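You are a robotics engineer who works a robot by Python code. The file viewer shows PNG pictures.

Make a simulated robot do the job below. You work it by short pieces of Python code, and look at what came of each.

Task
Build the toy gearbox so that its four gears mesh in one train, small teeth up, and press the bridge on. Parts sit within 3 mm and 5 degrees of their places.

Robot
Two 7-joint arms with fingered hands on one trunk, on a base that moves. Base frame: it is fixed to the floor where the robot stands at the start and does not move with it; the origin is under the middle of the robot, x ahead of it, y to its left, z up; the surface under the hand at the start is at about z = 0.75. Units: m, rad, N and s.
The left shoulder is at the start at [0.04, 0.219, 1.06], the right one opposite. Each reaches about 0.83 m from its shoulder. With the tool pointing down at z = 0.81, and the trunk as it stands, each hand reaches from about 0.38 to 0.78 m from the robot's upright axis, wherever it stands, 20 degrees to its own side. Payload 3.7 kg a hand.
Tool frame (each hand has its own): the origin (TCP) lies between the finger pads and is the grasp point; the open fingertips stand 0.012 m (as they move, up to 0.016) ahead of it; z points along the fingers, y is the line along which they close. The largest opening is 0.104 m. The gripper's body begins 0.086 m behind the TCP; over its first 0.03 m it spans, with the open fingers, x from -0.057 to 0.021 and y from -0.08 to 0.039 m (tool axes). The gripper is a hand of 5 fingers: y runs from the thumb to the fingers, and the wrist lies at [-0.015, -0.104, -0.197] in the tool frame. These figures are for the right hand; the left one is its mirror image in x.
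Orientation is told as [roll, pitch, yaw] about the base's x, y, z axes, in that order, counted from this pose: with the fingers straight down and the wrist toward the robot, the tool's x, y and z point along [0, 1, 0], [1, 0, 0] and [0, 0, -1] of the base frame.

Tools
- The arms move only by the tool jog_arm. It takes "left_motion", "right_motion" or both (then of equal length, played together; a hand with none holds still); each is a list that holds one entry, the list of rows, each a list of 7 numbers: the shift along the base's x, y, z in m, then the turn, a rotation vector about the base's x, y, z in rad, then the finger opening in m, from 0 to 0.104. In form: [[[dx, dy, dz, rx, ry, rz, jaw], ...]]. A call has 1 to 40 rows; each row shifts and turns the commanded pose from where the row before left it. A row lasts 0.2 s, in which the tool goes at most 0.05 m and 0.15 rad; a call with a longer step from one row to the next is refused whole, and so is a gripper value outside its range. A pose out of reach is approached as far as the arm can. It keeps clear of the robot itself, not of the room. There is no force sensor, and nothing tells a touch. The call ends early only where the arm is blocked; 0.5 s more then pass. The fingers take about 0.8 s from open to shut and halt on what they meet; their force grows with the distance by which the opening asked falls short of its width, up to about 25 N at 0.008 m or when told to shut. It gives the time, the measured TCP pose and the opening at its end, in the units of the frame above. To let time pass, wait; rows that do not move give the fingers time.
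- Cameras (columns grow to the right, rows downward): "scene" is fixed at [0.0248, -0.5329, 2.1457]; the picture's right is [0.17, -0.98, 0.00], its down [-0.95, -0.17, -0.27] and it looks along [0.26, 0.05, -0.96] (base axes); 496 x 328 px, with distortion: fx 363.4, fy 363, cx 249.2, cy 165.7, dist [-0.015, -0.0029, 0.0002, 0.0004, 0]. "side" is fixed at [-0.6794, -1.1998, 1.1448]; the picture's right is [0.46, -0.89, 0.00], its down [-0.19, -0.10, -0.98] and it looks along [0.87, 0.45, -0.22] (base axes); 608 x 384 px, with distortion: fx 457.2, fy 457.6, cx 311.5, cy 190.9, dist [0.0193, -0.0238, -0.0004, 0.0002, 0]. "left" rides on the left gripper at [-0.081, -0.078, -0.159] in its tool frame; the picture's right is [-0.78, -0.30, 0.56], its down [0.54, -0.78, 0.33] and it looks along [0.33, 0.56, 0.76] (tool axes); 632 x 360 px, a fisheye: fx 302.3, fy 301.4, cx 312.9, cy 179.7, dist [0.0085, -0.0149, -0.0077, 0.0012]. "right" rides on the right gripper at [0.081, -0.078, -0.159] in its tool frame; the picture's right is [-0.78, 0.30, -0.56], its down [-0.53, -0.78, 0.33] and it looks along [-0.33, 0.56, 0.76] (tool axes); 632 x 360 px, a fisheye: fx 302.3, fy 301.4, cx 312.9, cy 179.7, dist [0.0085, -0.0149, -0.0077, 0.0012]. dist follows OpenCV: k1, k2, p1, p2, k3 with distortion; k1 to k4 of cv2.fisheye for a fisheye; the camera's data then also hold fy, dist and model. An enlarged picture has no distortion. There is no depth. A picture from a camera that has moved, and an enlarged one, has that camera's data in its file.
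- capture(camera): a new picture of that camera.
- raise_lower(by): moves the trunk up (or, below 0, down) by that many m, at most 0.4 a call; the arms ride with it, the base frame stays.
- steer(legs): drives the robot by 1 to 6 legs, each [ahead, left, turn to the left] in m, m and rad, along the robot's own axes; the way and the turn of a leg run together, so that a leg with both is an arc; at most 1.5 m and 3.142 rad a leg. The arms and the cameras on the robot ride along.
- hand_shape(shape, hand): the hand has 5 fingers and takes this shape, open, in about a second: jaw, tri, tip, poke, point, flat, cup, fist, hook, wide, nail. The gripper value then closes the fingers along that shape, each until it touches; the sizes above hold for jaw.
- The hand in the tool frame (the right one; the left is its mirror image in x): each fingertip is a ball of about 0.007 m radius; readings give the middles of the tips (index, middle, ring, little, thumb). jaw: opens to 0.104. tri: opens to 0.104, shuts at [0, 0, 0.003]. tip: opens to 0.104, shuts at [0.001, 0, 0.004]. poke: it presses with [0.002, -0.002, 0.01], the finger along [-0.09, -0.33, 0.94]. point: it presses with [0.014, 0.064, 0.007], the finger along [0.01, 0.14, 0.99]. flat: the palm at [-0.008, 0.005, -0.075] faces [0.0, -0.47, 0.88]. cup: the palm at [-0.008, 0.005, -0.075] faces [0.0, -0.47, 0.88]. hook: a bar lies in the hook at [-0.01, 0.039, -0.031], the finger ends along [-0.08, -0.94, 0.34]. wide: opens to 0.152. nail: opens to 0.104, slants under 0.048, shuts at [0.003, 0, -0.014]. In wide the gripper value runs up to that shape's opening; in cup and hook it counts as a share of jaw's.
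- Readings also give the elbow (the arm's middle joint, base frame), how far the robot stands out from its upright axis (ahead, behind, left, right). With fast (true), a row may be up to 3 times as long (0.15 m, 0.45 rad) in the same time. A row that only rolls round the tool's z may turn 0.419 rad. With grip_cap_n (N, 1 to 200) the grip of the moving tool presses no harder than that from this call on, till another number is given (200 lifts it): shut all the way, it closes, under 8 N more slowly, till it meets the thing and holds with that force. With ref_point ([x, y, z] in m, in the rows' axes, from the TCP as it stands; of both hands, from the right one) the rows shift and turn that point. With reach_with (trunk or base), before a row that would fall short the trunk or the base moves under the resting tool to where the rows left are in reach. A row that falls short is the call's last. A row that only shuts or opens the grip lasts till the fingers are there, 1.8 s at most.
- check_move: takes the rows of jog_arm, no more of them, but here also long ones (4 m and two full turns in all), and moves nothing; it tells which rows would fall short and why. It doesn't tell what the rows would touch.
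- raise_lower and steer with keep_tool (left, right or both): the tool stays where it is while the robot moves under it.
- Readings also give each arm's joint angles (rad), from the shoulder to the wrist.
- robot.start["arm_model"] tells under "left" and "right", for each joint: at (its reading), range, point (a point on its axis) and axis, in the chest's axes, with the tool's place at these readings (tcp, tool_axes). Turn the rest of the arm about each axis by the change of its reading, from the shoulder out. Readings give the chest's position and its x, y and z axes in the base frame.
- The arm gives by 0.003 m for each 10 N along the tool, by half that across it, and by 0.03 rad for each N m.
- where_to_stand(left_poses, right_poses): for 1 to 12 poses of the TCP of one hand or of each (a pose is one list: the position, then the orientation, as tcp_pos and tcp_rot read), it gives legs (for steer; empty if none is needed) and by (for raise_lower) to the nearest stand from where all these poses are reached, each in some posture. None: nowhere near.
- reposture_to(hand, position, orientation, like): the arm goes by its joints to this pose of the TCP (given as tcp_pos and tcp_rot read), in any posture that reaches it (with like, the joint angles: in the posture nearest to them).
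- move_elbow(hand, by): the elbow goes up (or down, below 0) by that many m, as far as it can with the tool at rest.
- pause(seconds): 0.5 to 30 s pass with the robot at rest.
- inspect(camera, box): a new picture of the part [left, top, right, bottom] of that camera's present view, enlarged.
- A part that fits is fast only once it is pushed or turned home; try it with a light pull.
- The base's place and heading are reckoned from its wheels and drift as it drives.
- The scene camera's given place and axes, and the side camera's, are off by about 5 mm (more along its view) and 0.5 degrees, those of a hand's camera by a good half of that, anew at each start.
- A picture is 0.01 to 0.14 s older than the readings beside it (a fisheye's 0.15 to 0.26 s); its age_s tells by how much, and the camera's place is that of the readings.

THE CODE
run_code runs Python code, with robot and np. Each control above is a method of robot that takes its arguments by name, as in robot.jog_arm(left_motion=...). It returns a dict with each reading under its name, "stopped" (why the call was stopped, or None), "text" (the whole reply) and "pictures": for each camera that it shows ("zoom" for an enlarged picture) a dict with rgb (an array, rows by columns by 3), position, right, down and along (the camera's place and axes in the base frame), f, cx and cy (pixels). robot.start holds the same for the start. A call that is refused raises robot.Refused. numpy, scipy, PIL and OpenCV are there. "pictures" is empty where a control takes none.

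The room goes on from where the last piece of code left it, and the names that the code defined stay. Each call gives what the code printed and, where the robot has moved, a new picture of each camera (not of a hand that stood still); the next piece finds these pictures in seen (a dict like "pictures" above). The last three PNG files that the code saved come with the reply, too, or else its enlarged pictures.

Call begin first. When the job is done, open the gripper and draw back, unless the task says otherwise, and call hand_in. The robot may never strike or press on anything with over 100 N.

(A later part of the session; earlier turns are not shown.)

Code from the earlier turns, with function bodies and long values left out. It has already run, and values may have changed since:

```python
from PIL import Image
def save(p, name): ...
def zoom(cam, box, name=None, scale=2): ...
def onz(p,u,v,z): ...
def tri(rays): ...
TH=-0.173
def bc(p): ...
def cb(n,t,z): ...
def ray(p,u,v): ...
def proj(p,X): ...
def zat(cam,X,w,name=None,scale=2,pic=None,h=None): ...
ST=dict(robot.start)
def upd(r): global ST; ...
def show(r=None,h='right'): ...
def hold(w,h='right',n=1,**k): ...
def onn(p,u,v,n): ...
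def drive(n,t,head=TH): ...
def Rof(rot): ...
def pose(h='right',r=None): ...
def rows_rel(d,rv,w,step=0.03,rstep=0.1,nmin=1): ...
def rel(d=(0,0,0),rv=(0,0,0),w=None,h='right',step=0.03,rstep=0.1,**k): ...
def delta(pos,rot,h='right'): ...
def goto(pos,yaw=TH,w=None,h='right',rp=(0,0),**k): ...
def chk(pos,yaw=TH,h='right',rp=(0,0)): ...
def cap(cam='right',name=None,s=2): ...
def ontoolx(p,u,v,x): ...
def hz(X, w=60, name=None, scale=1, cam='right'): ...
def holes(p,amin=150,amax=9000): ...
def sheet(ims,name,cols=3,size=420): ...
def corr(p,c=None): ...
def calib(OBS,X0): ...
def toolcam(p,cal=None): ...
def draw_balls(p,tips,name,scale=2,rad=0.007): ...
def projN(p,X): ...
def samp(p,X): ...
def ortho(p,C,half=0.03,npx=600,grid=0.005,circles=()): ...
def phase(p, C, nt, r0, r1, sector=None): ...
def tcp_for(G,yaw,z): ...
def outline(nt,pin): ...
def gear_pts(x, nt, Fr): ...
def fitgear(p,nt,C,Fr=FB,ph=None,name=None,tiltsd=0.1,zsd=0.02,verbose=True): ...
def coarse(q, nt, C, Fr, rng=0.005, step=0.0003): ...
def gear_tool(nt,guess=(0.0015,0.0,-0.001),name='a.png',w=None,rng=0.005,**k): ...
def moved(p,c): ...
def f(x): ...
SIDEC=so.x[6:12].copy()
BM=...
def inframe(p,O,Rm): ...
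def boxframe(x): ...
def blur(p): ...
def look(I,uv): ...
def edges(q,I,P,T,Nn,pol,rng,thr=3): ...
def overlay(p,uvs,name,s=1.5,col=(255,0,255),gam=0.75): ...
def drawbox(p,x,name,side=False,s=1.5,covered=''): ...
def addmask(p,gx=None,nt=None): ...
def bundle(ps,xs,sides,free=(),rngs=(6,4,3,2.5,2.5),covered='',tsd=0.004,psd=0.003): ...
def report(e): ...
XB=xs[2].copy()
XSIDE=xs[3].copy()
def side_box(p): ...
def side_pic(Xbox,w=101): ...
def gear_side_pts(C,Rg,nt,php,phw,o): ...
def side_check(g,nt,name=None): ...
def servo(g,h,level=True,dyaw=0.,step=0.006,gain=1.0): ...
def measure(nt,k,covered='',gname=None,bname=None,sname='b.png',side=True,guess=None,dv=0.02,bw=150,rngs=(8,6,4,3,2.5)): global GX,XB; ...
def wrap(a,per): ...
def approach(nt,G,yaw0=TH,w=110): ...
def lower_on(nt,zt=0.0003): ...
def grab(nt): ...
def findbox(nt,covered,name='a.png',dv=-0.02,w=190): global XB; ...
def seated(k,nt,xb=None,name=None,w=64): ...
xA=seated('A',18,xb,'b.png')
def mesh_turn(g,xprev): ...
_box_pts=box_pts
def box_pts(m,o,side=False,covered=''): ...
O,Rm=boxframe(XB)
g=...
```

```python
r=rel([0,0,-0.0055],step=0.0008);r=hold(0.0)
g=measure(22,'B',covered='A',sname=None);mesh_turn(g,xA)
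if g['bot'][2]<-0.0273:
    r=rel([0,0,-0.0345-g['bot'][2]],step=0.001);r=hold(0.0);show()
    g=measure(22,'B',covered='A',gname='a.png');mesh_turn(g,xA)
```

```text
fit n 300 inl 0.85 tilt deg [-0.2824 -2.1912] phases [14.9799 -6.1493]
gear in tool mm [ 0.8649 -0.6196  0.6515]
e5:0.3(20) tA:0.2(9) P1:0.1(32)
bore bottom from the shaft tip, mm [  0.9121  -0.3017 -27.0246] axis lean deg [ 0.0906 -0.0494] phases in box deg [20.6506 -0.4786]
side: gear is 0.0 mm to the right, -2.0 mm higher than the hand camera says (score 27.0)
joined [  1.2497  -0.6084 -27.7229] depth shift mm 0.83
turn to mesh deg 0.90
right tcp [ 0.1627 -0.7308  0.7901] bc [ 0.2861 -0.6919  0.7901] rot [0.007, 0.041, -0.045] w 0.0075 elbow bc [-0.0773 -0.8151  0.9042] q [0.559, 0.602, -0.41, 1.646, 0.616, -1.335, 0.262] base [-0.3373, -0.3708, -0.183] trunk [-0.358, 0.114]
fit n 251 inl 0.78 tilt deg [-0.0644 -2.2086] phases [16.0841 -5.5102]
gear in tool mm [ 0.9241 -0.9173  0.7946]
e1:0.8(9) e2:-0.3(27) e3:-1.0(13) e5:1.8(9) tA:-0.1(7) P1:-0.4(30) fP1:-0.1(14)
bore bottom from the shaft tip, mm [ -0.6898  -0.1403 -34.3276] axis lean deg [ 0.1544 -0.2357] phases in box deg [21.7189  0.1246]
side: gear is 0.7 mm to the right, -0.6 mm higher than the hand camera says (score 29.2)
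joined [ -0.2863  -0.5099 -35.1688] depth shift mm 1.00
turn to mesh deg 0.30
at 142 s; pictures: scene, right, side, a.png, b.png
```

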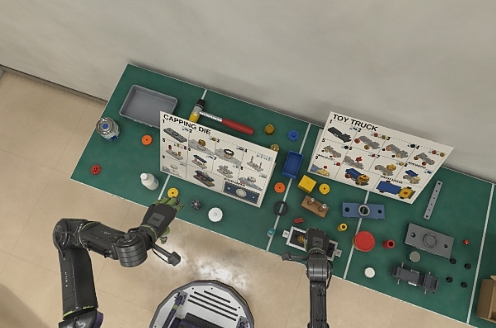

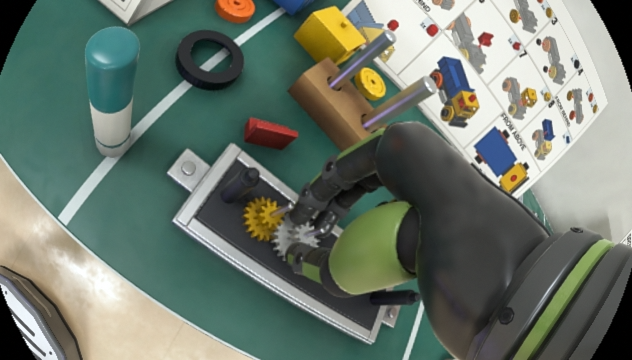

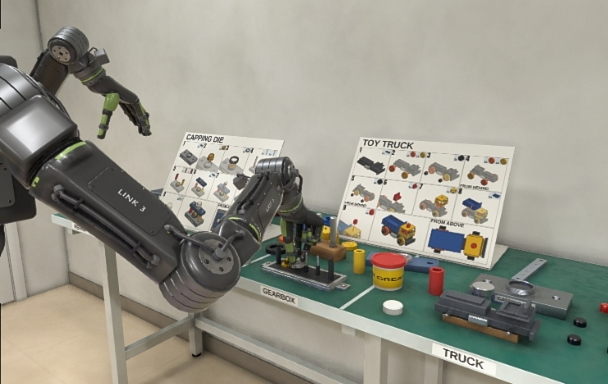

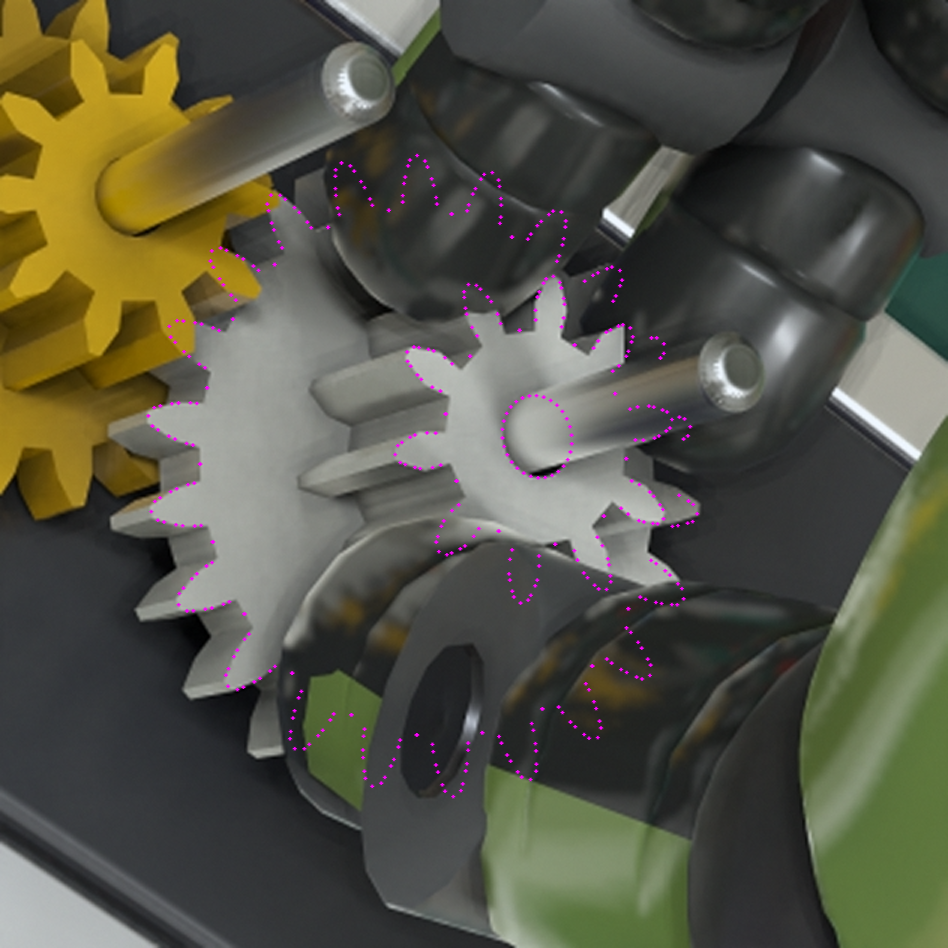

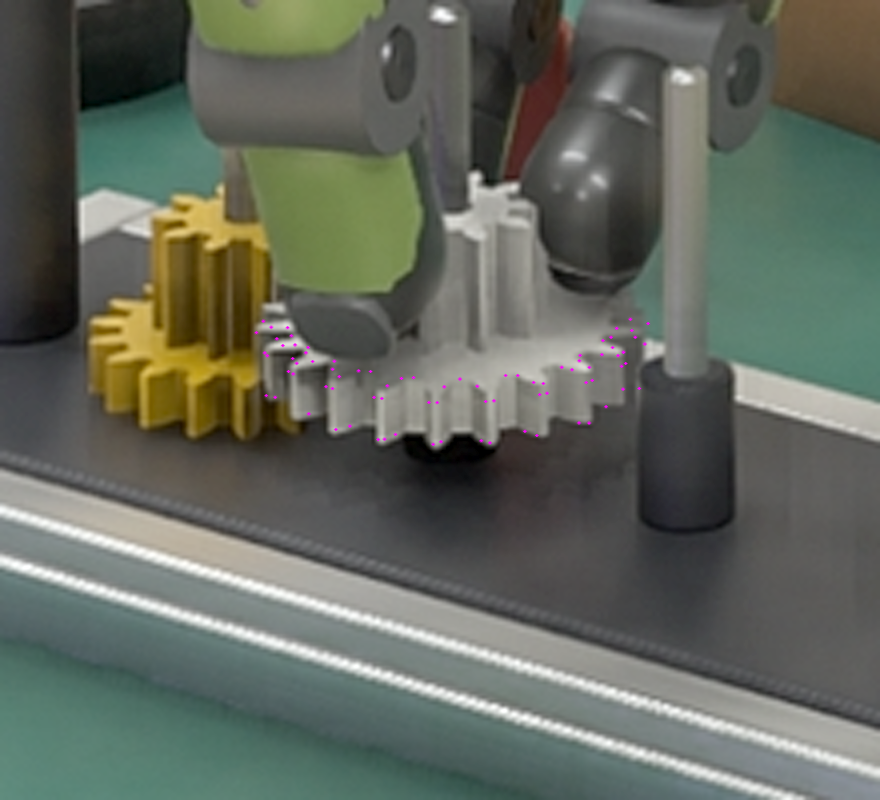

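```python
def release(dz=0.075):
    rel([0,0,0.0004],w=0.024);hold(0.024,n=2)
    rel([0,0,dz],step=0.008);hold(0.024);show()
def sidesave(name='a.png',v=-0.044):
    p=side_pic(np.array([0,v,-0.02]));Image.fromarray(p['rgb']).resize((1216,768),Image.LANCZOS).save(name);return p
release()
O,Rm=boxframe(XB);r=goto(O+Rm@np.array([0.03,-0.07,0.06]),XB[3],step=0.02);r=hold(0.024)
sidesave()
p,xb=findbox(None,'AB',name=None)
xA=seated('A',18,xb);xB=seated('B',22,xb,'b.png',w=80)
```

```text
right tcp [ 0.1613 -0.7307  0.8633] bc [ 0.2847 -0.692   0.8633] rot [0.005, 0.041, -0.046] w 0.0249 elbow bc [-0.0507 -0.8172  0.9292] q [0.686, 0.621, -0.386, 1.721, 0.681, -1.522, 0.288] base [-0.3373, -0.3708, -0.183] trunk [-0.358, 0.114]
e1:0.7(38) e2:-1.1(40) e3:-1.3(35) e5:0.9(19) e10:-1.3(6) e7:-0.1(12) e8:0.2(8) e9:0.7(8) tA:1.1(9) tB:1.4(10) sC:0.3(18) tC:0.1(24) lC:0.1(9) fC:-0.1(10) sD:0.1(18) tD:-0.1(24) lD:-0.1(11) fD:-0.1(10) P1:-0.1(30) fP1:-0.6(14) P2:0.1(8) fP2:-0.1(14)
box [ 0.1638 -0.7044  0.8098 -0.1515  0.      0.    ] [ 0.2827 -0.6657  0.8098]
fit n 370 inl 0.92 tilt deg [0.0641 0.1596] phases [17.0171 -0.9325]
A top centre in box mm [  0.5002  -0.514  -28.586 ]
fit n 485 inl 0.96 tilt deg [0.0754 0.1706] phases [-12.3873   2.3778]
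B top centre in box mm [  0.2768 -25.0333 -21.3087]
at 149 s; pictures: scene, right, side, a.png, b.png
```

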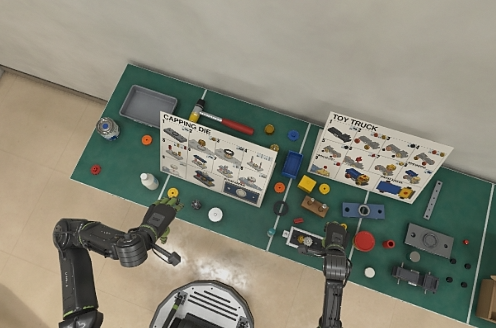

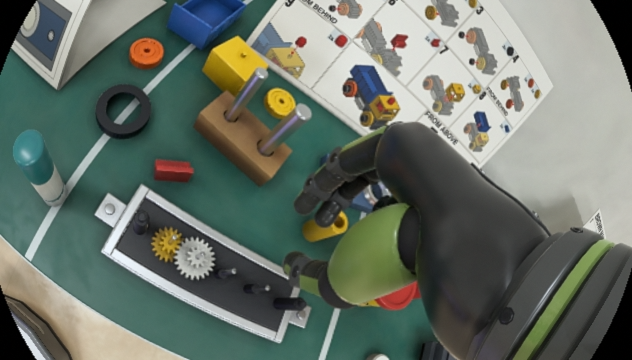

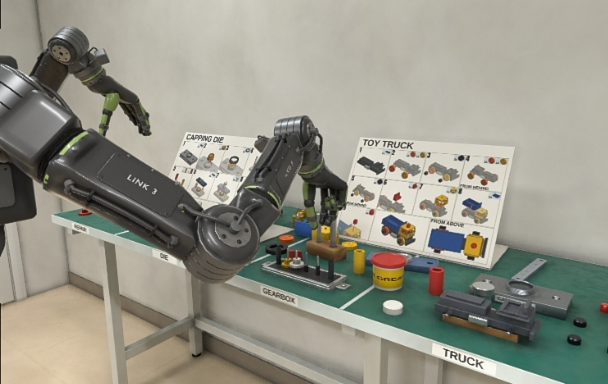

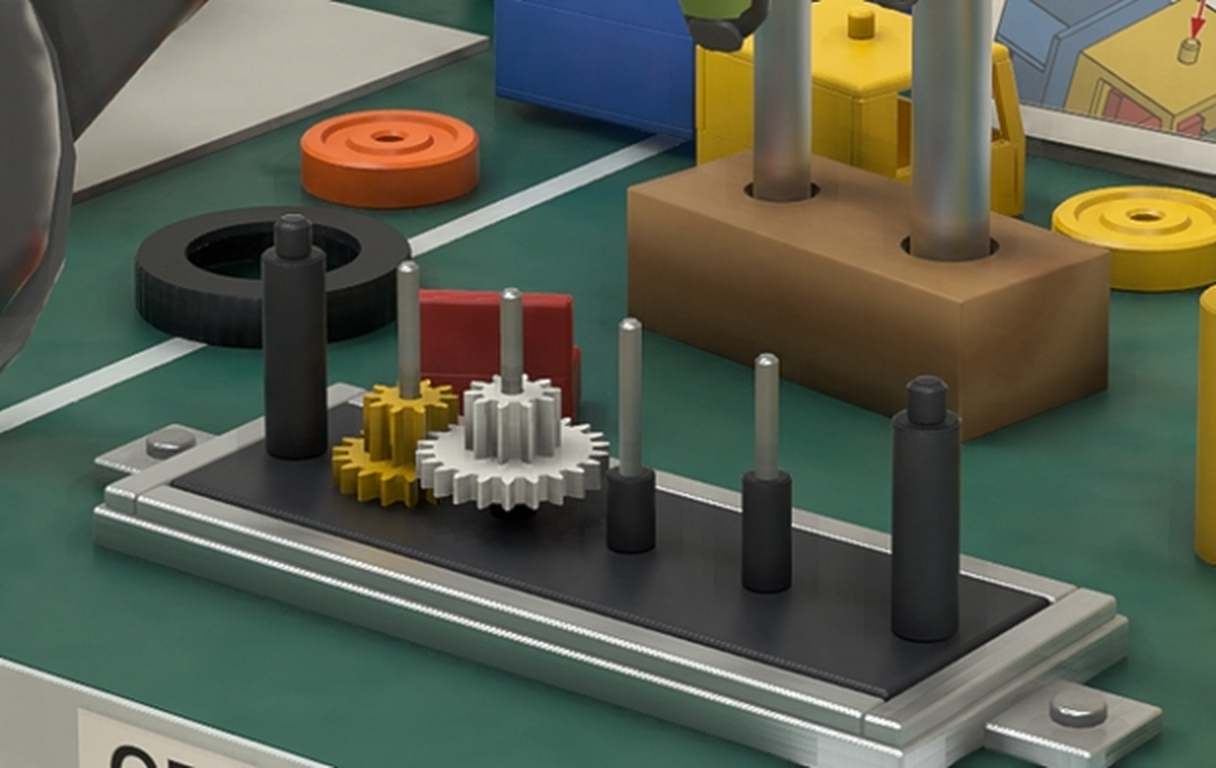

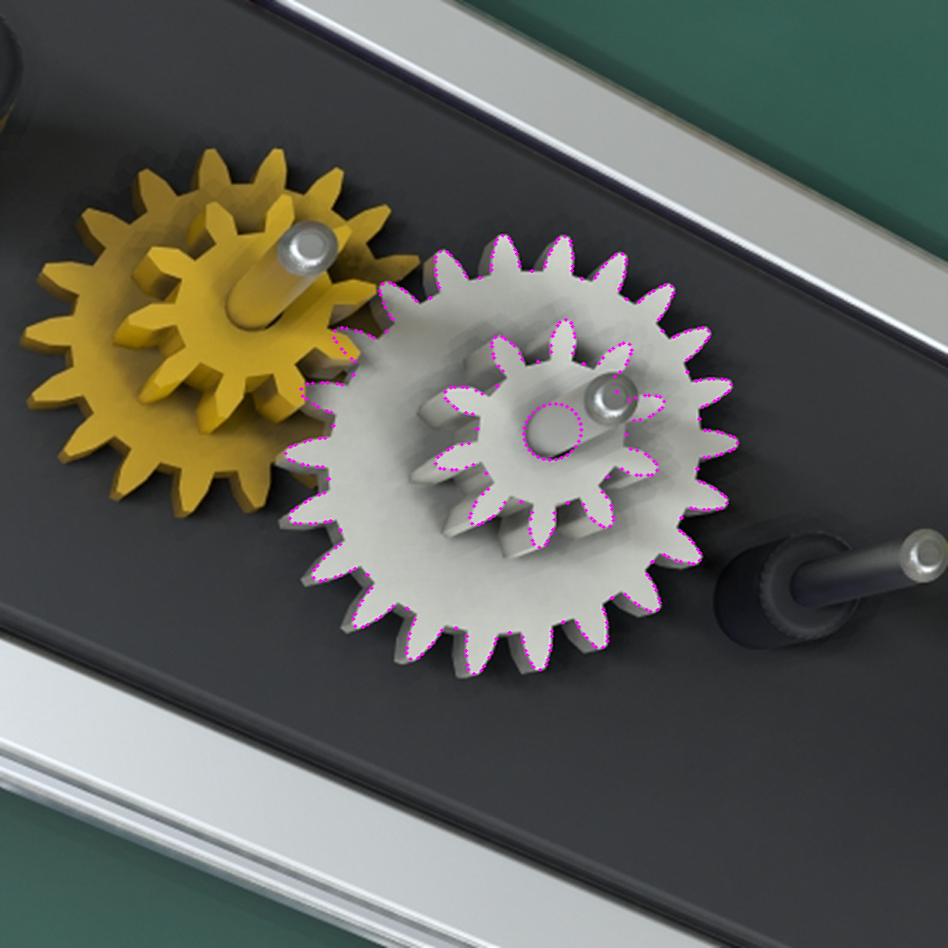

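```python
r=goto(cb(0.265,-0.69,0.95),TH,w=0.032,step=0.02)
drive(-0.275,0.455);show()
G=cb(0.25,0.195,0.767)
t,yaw=approach(26,G)
r=goto([t[0],t[1],0.88],yaw,step=0.02);r=goto([t[0],t[1],0.79],yaw,step=0.015);r=hold(0.032);show()
x=lower_on(26,0.0)
```

```text
base bc [-0.2785  0.4662  0.    ] -0.165
right tcp [0.2899 0.1594 0.9498] bc [0.2581 0.2069 0.9498] rot [0.002, -0.003, -0.159] w 0.0334 elbow bc [-0.0324  0.0705  0.9532] q [0.812, 0.625, -0.353, 1.885, 0.661, -1.772, 0.466] base [-0.1941, 0.5072, -0.165] trunk [-0.358, 0.114]
fit n 569 inl 0.99 tilt deg [0.2171 0.1539] phases [-11.5356   0.9188]
gear [0.2485 0.1878 0.7662]
yaw -0.06017431342109292
right tcp [0.2762 0.1419 0.7903] bc [0.2477 0.1873 0.7903] rot [-0.006, -0.004, -0.061] w 0.0334 elbow bc [-0.1151  0.0562  0.8969] q [0.415, 0.674, -0.333, 1.803, 0.593, -1.312, 0.312] base [-0.1941, 0.5072, -0.165] trunk [-0.358, 0.114]
fit n 528 inl 0.93 tilt deg [0.3996 0.5224] phases [-17.839   -5.3407]
gear in tool mm [ 2.9828  0.6824 21.2895]
[ 0.0012  0.0016 -0.0213]
right tcp [0.2781 0.1404 0.7692] bc [0.2498 0.1862 0.7692] rot [-0.007, -0.004, -0.061] w 0.0334 elbow bc [-0.1218  0.0605  0.8903] q [0.391, 0.656, -0.347, 1.766, 0.567, -1.26, 0.304] base [-0.1941, 0.5072, -0.165] trunk [-0.358, 0.114]
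fit n 509 inl 0.91 tilt deg [0.4443 0.5234] phases [-17.797   -5.3028]
gear in tool mm [ 1.5989 -0.6774  0.5523]
at 162 s; pictures: scene, right, left, side, a.png
```

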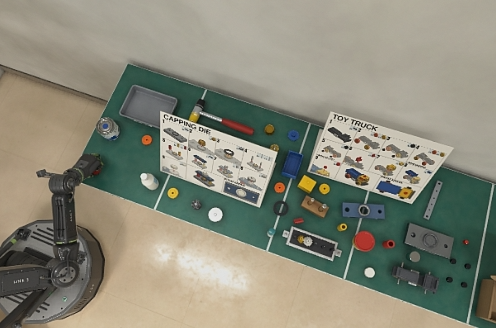

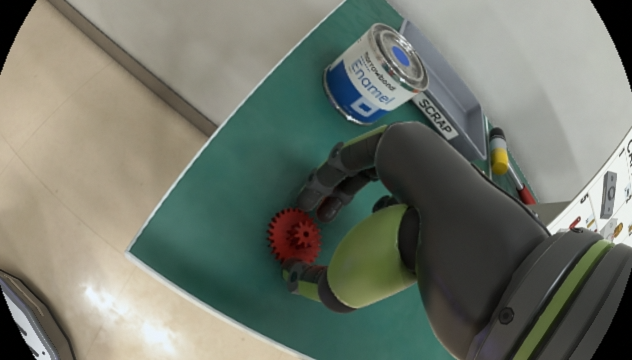

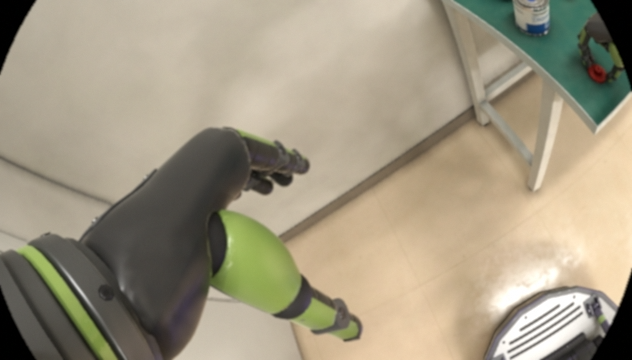

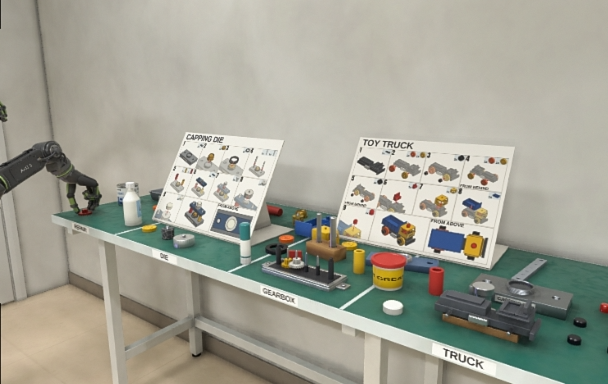

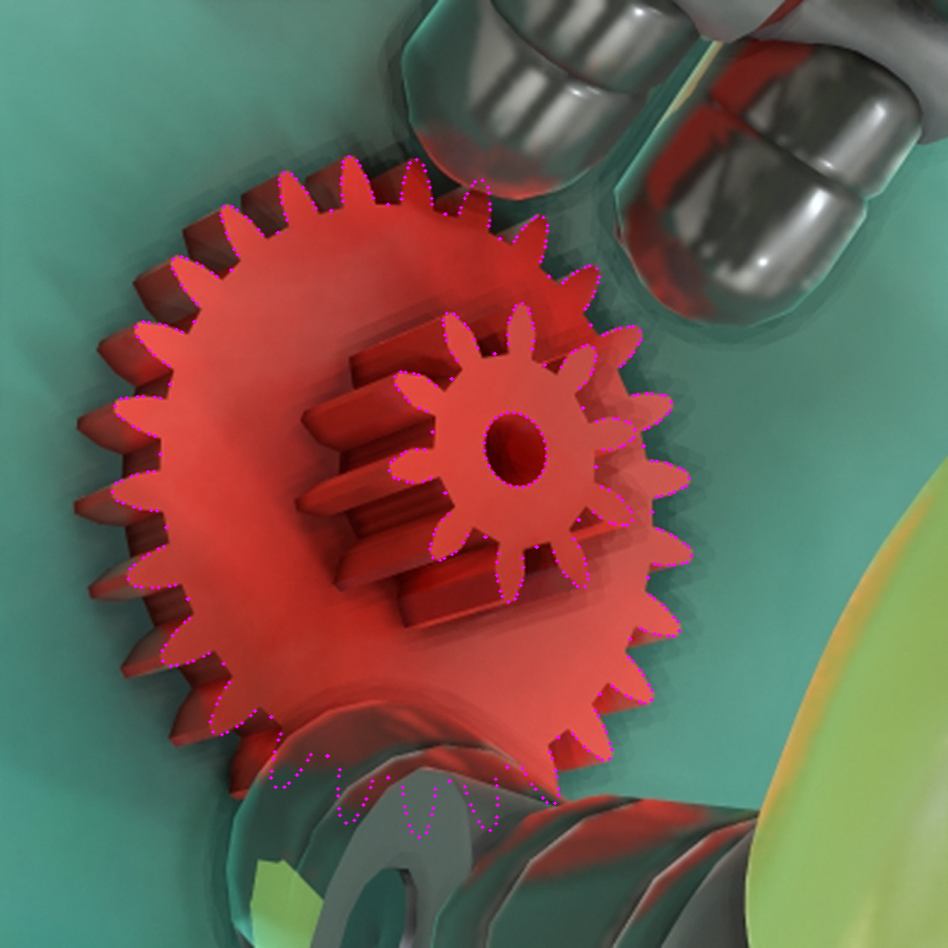

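```python
r=rel([0,0,-0.0013]);r=hold(0.032)
x,p=gear_tool(26,(0.0012,0,0),name=None)
GX=grab(26)
```

```text
fit n 508 inl 0.91 tilt deg [0.4148 0.5754] phases [-17.824  -5.318]
gear in tool mm [ 1.0796 -0.3394 -0.4704]
fit n 434 inl 0.88 tilt deg [0.3781 0.6208] phases [-17.8639  -5.325 ]
gear in tool mm [ 1.0287 -0.2807 -0.5681]
fit n 362 inl 0.85 tilt deg [0.3159 1.0881] phases [-18.2631  -5.7184]
gear in tool mm [ 0.7403 -2.5315 -0.6841]
right tcp [0.2772 0.1423 0.792 ] bc [0.2486 0.1879 0.792 ] rot [-0.008, -0.006, -0.06] w 0.0075 elbow bc [-0.113   0.056   0.8982] q [0.424, 0.668, -0.337, 1.801, 0.59, -1.321, 0.314] base [-0.1941, 0.5072, -0.165] trunk [-0.358, 0.114]
fit n 359 inl 0.85 tilt deg [-0.4548  1.7841] phases [-18.9061  -6.3466]
gear in tool mm [ 0.5995 -2.4729 -0.558 ]
[[0.0102, 0.0087, 0.0045], [-0.009, 0.0104, 0.0038], [-0.0254, -0.0055, -0.0634], [-0.0361, -0.0053, -0.0685], [-0.0006, -0.015, 0.0038]]
at 167 s; pictures: scene, right, side, a.png
```

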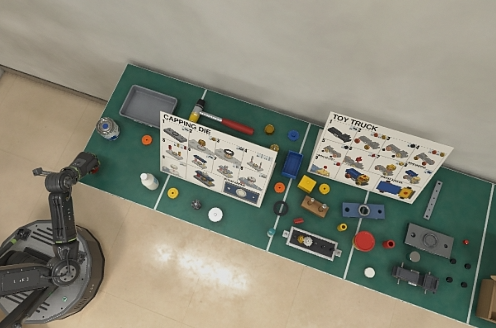

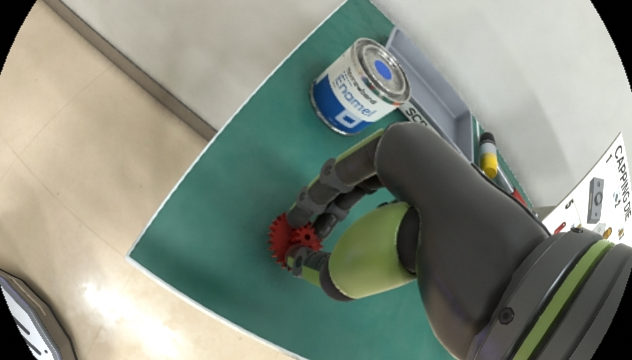

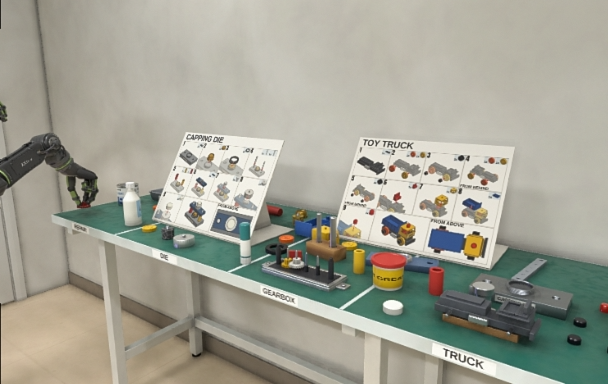

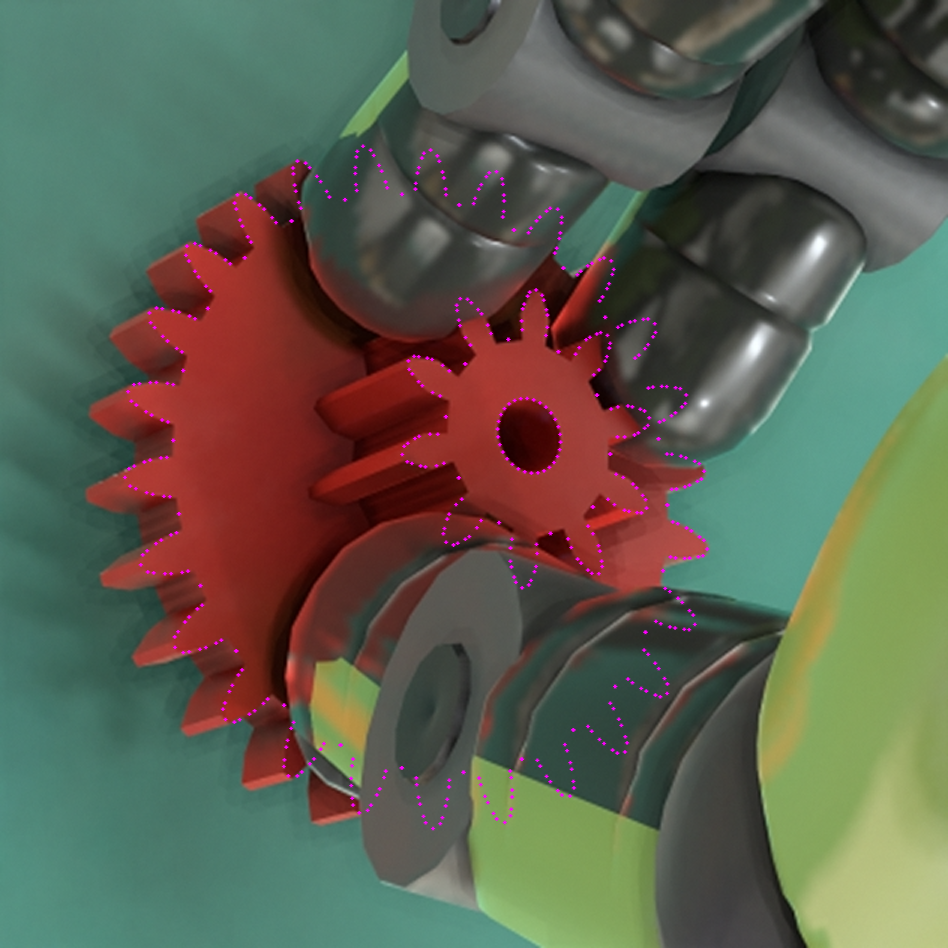

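```python
r=rel([0,0,0.06],step=0.015)
r=goto(cb(0.26,0.187,0.95),TH,step=0.02)
drive(-0.265,-0.42)
r=goto(cb(0.283,-0.73,0.87),TH,step=0.02);r=hold(0.0);show()
GX,_=gear_tool(26,GX[:3],name=None)
p,xb=findbox(26,'AB')
xB=seated('B',22,xb,'b.png',w=80)
```

```text
base bc [-0.2638 -0.4221  0.    ] -0.158
right tcp [ 0.1514 -0.7665  0.8693] bc [ 0.2811 -0.729   0.8693] rot [0.001, 0.005, -0.17] w 0.008 elbow bc [-0.0615 -0.8391  0.9306] q [0.614, 0.686, -0.305, 1.78, 0.637, -1.52, 0.374] base [-0.3325, -0.3705, -0.158] trunk [-0.358, 0.114]
fit n 359 inl 0.89 tilt deg [-0.5091  2.7378] phases [-18.3476  -5.8429]
gear in tool mm [ 0.2153 -2.2957 -0.548 ]
e1:0.3(26) e2:-1.1(40) e3:-0.1(25) e5:0.9(20) e10:-1.3(6) e7:-0.5(12) e8:0.1(8) e9:0.4(8) tA:0.9(23) tB:1.5(17) sC:0.3(10) tC:0.3(24) lC:0.1(9) fC:-0.3(10) lD:-0.1(4) fD:-0.1(10) P1:-0.1(32) fP1:-0.7(14)
box [ 0.164  -0.7093  0.8098 -0.1485  0.      0.    ] [ 0.2837 -0.6705  0.8098]
fit n 486 inl 0.94 tilt deg [0.0057 0.1135] phases [-12.3362   2.3922]
B top centre in box mm [  0.4563 -25.0382 -21.2513]
at 177 s; pictures: scene, right, left, side, a.png, b.png
```

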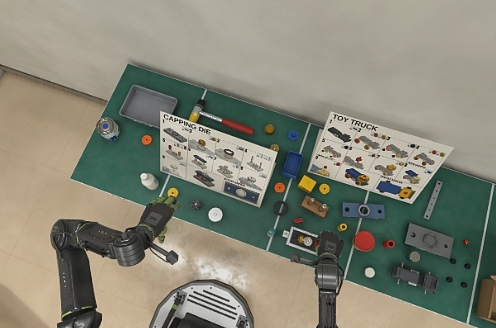

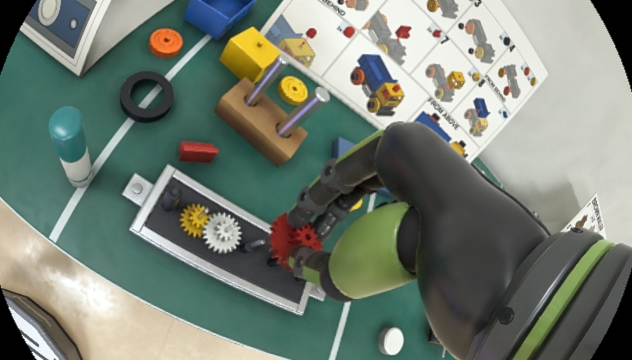

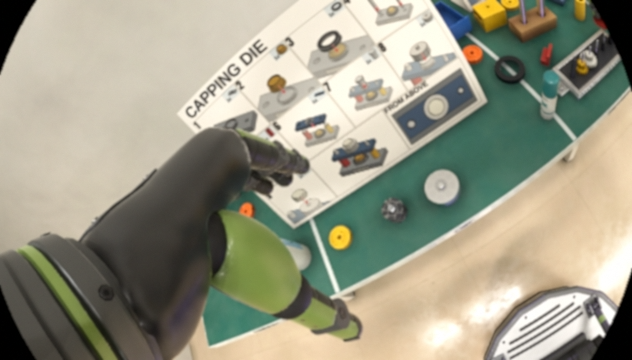

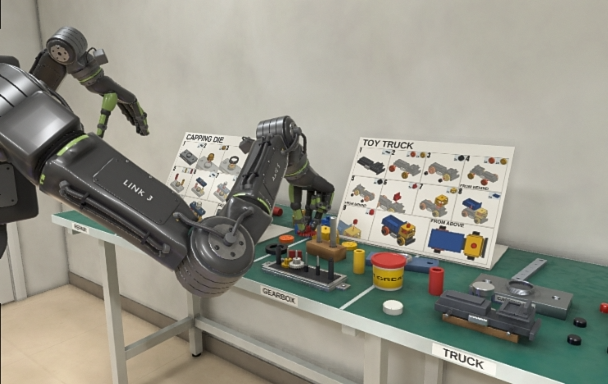

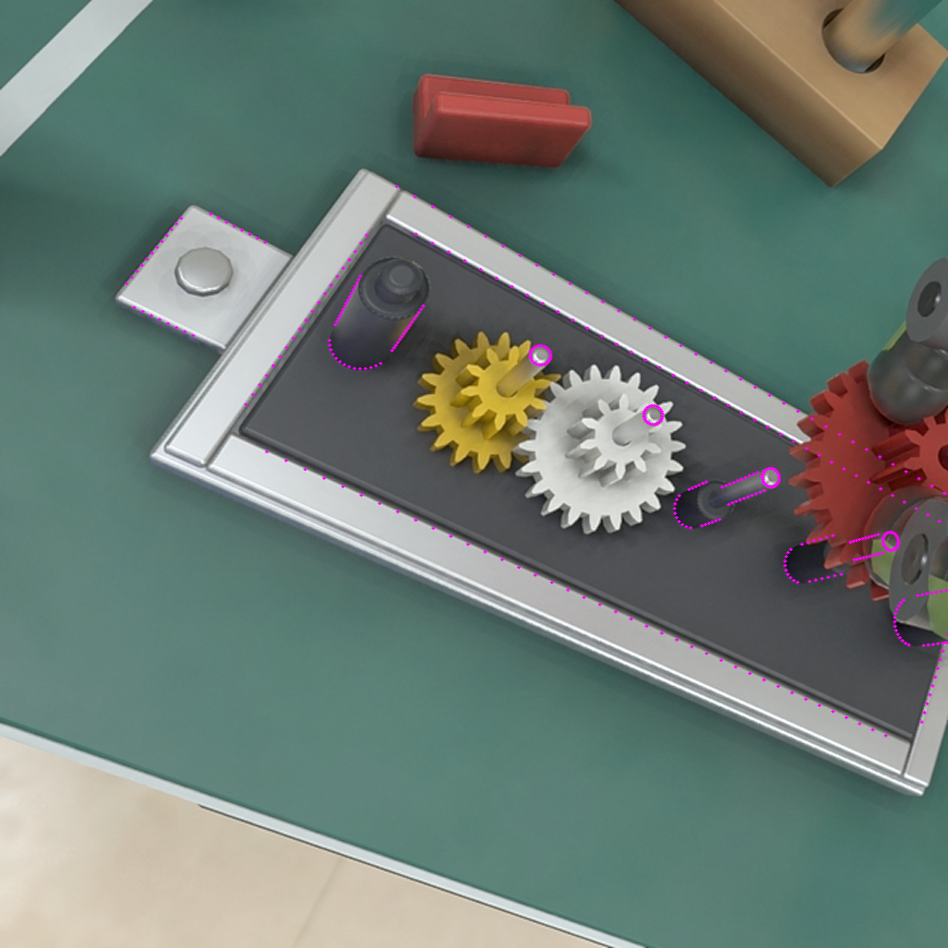

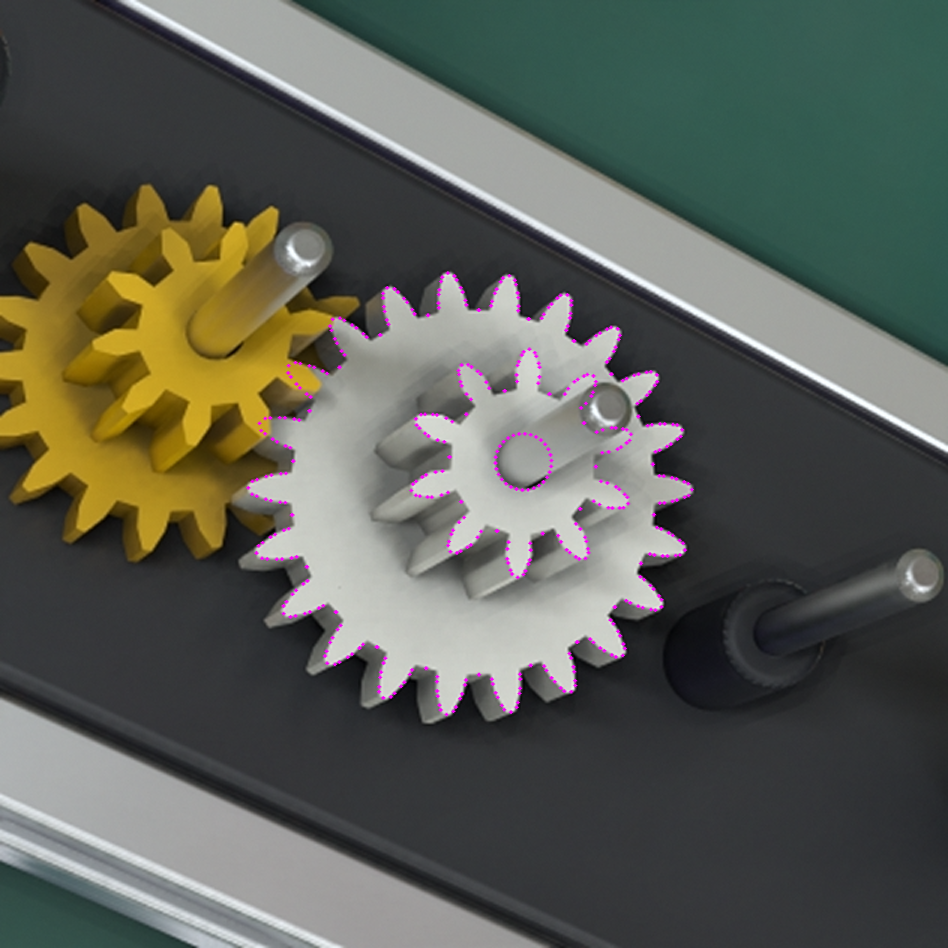

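```python
xs,m,E=bundle([p],[xb],[0],free=('e1','e2','e3','e5','e7','e8','e9','e10'),covered='AB',rngs=(4,3,2.5,2.5))
print({k:round(m[k]-BM[k],2) for k in m if m[k]!=BM[k]});report(E[0]);BM.update(m);XB=xs[0].copy();XB[4:]=0
def reside(covered):
    global XSIDE
    ps=side_pic(np.array([0,-0.044,-0.02]));xs,_,E=bundle([moved(ps,SIDEC)],[XSIDE],[1],covered=covered,rngs=(3,2.5,2.5),psd=0.0006,tsd=0.001);report(E[0]);print('side shift',(xs[0]-XSIDE)*1000);XSIDE=xs[0]
reside('AB')
O,Rm=boxframe(XB)
r=goto(O+Rm@np.array([0.002,BM['vC']/1000-0.0005,0.034]),XB[3],step=0.01);r=hold(0.0)
g=measure(26,'C',covered='AB',sname=None,dv=0.03,bw=170)
servo(g,0.006,dyaw=mesh_turn(g,xB));show()
g=measure(26,'C',covered='AB',bname='a.png',dv=0.03,bw=170);mesh_turn(g,xB)
```

```text
{'e1': 0.31, 'e2': 0.39, 'e3': 0.3, 'e5': 0.38, 'e7': 0.25, 'e8': 0.3, 'e9': 0.42, 'e10': 0.42}
e1:0.1(26) e2:-0.1(40) e3:-0.1(25) e5:-0.0(20) e10:-0.2(6) e7:-0.1(12) e8:-0.1(8) e9:0.1(8) tA:0.7(23) tB:1.9(15) sC:0.3(10) tC:0.3(24) lC:-0.1(7) fC:-0.1(10) lD:-0.1(4) fD:-0.1(10) P1:-0.3(32) fP1:-0.1(14)
top:-0.2(10) sC:-0.1(17) lC:-0.1(11) fC:0.1(10) sD:-0.1(20) lD:-0.1(12) fD:-0.1(10) P1:0.3(32) fP1:0.1(14) P2:0.3(32) fP2:-0.3(14)
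side shift [-0.022  -0.1835 -0.1737  1.2175  0.1568  0.0025]
fit n 355 inl 0.86 tilt deg [-0.642   1.9813] phases [16.6021 -6.8549]
gear in tool mm [ 0.3652 -2.3804 -0.4506]
e1:0.1(22) e2:0.0(40) e3:0.1(22) e5:0.1(20) e8:-0.2(8) tA:-0.1(15) tB:-0.0(10) lC:-0.4(10) fC:-0.2(9) fD:-0.2(6) P1:-0.3(32) fP1:-0.2(14)
bore bottom from the shaft tip, mm [ 0.0529  0.9176 20.033 ] axis lean deg [1.6172 0.8416] phases in box deg [16.2928 -7.1642]
side: gear is 0.5 mm to the right, -0.4 mm higher than the hand camera says (score 21.1)
joined [ 0.3276  0.6254 19.4673] depth shift mm 0.69
turn to mesh deg 4.99
move mm [ -0.7429  -0.4483 -13.3862] turn deg [ 0.5944 -1.7234  4.9858]
right tcp [ 0.1594 -0.7619  0.8295] bc [ 0.2882 -0.7231  0.8295] rot [0.015, -0.038, -0.063] w 0.0073 elbow bc [-0.0818 -0.8411  0.9162] q [0.524, 0.684, -0.305, 1.737, 0.668, -1.339, 0.26] base [-0.3325, -0.3705, -0.158] trunk [-0.358, 0.114]
fit n 359 inl 0.85 tilt deg [-0.7696  1.8694] phases [16.4903 -6.9862]
gear in tool mm [ 0.3588 -2.3624 -0.4011]
e1:-0.1(20) e2:-0.1(40) e3:0.1(20) e5:0.1(20) e8:-0.3(8) tA:-0.0(18) tB:0.3(14) lC:-0.5(6) fC:-0.3(10) fD:-0.2(4) P1:-0.3(31) fP1:-0.1(14)
bore bottom from the shaft tip, mm [0.4575 1.3549 6.1263] axis lean deg [-0.2964 -0.0972] phases in box deg [21.3334 -2.1431]
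side: gear is 0.2 mm to the right, -0.3 mm higher than the hand camera says (score 22.1)
joined [0.6099 1.2324 5.8558] depth shift mm 0.33
turn to mesh deg -0.04
at 181 s; pictures: scene, right, side, a.png, b.png
```

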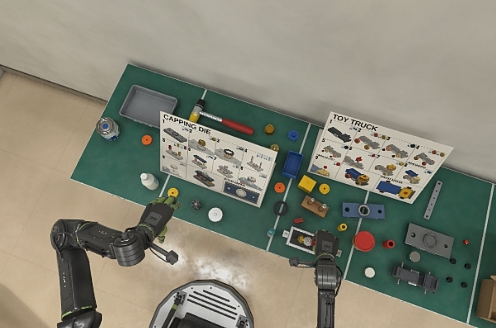

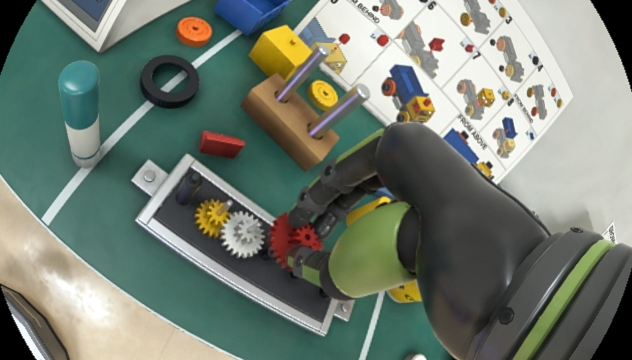

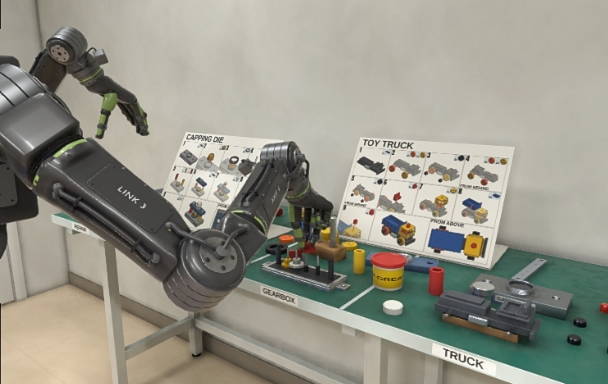

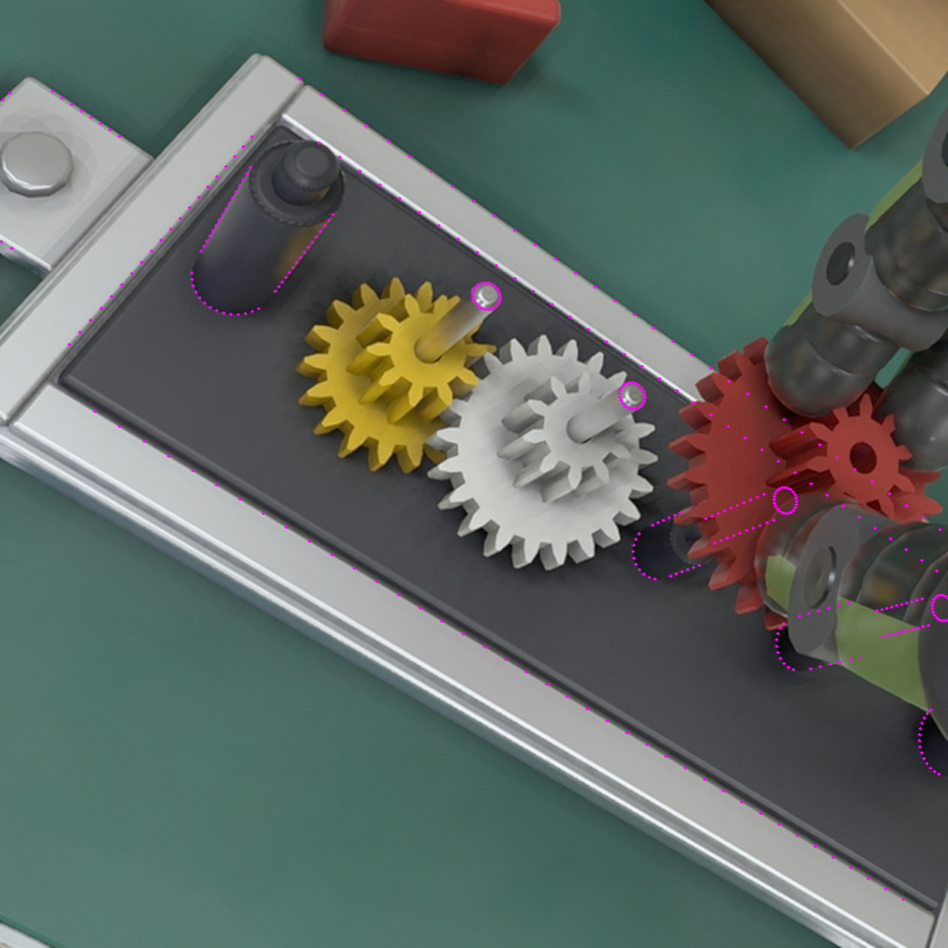

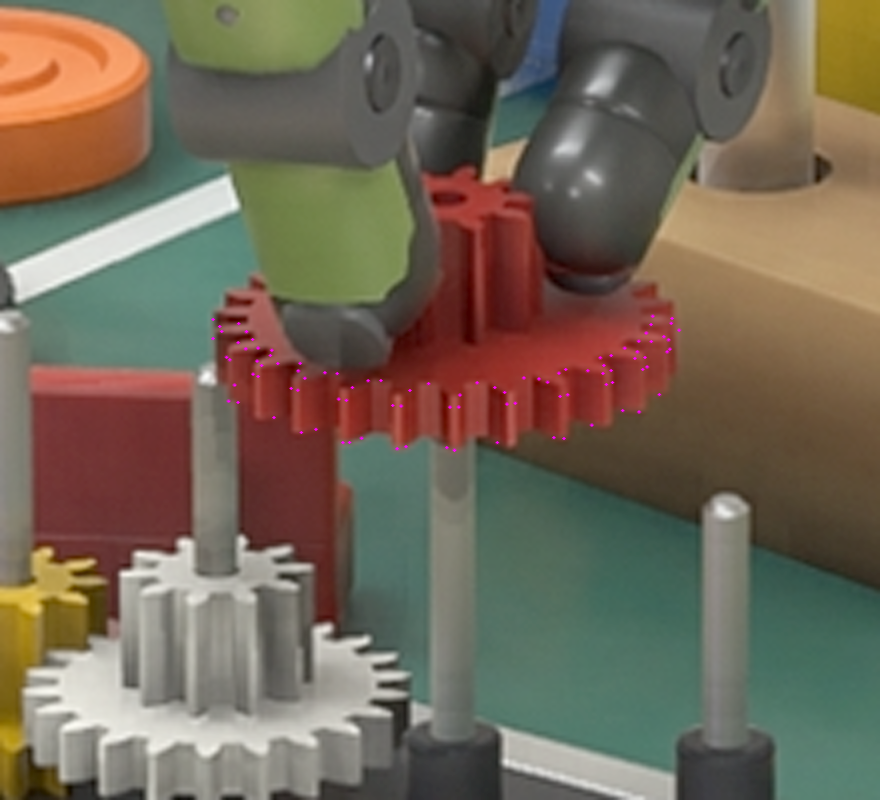

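```python
def off(g): return np.hypot(g['bot'][0],g['bot'][1]-BM['v'+g['k']]/1000)
KW=dict(covered='AB',dv=0.03,bw=170)
for i in range(4):
    servo(g,0.003,level=False)
    g=measure(26,'C',sname=None,**KW)
    if off(g)<0.00035: break
if off(g)<0.0005:
    servo(g,-0.004,level=False,step=0.001);show()
    g=measure(26,'C',gname='a.png',**KW);mesh_turn(g,xB)
```

```text
move mm [-0.7843 -1.1294 -2.8558] turn deg [0. 0. 0.]
fit n 362 inl 0.85 tilt deg [-0.7493  1.8823] phases [16.4722 -6.9975]
gear in tool mm [ 0.3405 -2.3491 -0.3642]
e1:0.1(19) e2:0.1(40) e3:0.2(21) e5:-0.1(20) e8:-0.4(8) tA:0.1(17) tB:0.8(15) lC:-0.3(5) fC:-0.1(10) P1:-0.3(31) fP1:-0.1(14)
bore bottom from the shaft tip, mm [-0.2675 -0.6237  3.9933] axis lean deg [-0.3347 -0.1222] phases in box deg [21.3031 -2.1667]
side: gear is 0.3 mm to the right, -0.4 mm higher than the hand camera says (score 21.8)
joined [-0.0474 -0.8004  3.6034] depth shift mm 0.48
move mm [ 0.1642  0.7848 -0.6034] turn deg [0. 0. 0.]
fit n 369 inl 0.84 tilt deg [-0.7352  1.8827] phases [16.4939 -6.982 ]
gear in tool mm [ 0.3545 -2.3639 -0.4   ]
e1:-0.1(19) e2:0.1(40) e3:0.1(20) e5:-0.1(20) e8:-0.5(8) tA:0.7(19) tB:-0.0(14) lC:-0.3(3) fC:-0.1(10) P1:-0.1(31) fP1:-0.1(14)
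bore bottom from the shaft tip, mm [0.0961 0.3853 2.9614] axis lean deg [-0.2916 -0.123 ] phases in box deg [21.3279 -2.148 ]
side: gear is 0.2 mm to the right, -0.5 mm higher than the hand camera says (score 22.7)
joined [0.284  0.2343 2.6281] depth shift mm 0.41
move mm [-0.3152 -0.1903  0.3719] turn deg [0. 0. 0.]
fit n 370 inl 0.84 tilt deg [-0.7558  1.8876] phases [16.4995 -6.989 ]
gear in tool mm [ 0.3563 -2.3619 -0.4021]
e1:-0.1(19) e2:0.1(40) e3:0.1(20) e5:-0.0(20) e8:-0.5(8) tA:0.1(17) tB:0.7(14) fC:-0.1(10) P1:-0.3(32) fP1:-0.1(14)
bore bottom from the shaft tip, mm [0.0008 0.2644 2.9488] axis lean deg [-0.2716 -0.0912] phases in box deg [21.3232 -2.1653]
side: gear is 0.3 mm to the right, -0.5 mm higher than the hand camera says (score 22.6)
joined [0.2381 0.0732 2.5274] depth shift mm 0.52
move mm [-0.2463 -0.0377 -6.5274] turn deg [0. 0. 0.]
right tcp [ 0.1585 -0.7614  0.8201] bc [ 0.2872 -0.7228  0.8201] rot [0.015, -0.038, -0.063] w 0.0078 elbow bc [-0.0845 -0.8396  0.9104] q [0.503, 0.684, -0.305, 1.73, 0.661, -1.314, 0.257] base [-0.3325, -0.3705, -0.158] trunk [-0.358, 0.114]
fit n 338 inl 0.76 tilt deg [-0.2468  1.9558] phases [-17.1831  -4.2986]
gear in tool mm [-0.0803 -2.0666 -0.3432]
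e1:-0.1(19) e2:0.1(40) e3:0.3(20) e5:-0.1(20) e8:-0.5(8) tA:0.1(17) tB:-0.1(16) fC:-0.3(9) P1:-0.3(31) fP1:-0.1(14)
bore bottom from the shaft tip, mm [-0.1603  0.3239 -3.2504] axis lean deg [-0.2008 -0.6054] phases in box deg [-12.3537   0.5308]
side: gear is 0.0 mm to the right, 0.1 mm higher than the hand camera says (score 22.5)
joined [-0.178   0.3381 -3.2193] depth shift mm -0.04
turn to mesh deg -2.71
at 186 s; pictures: scene, right, side, a.png, b.png
```

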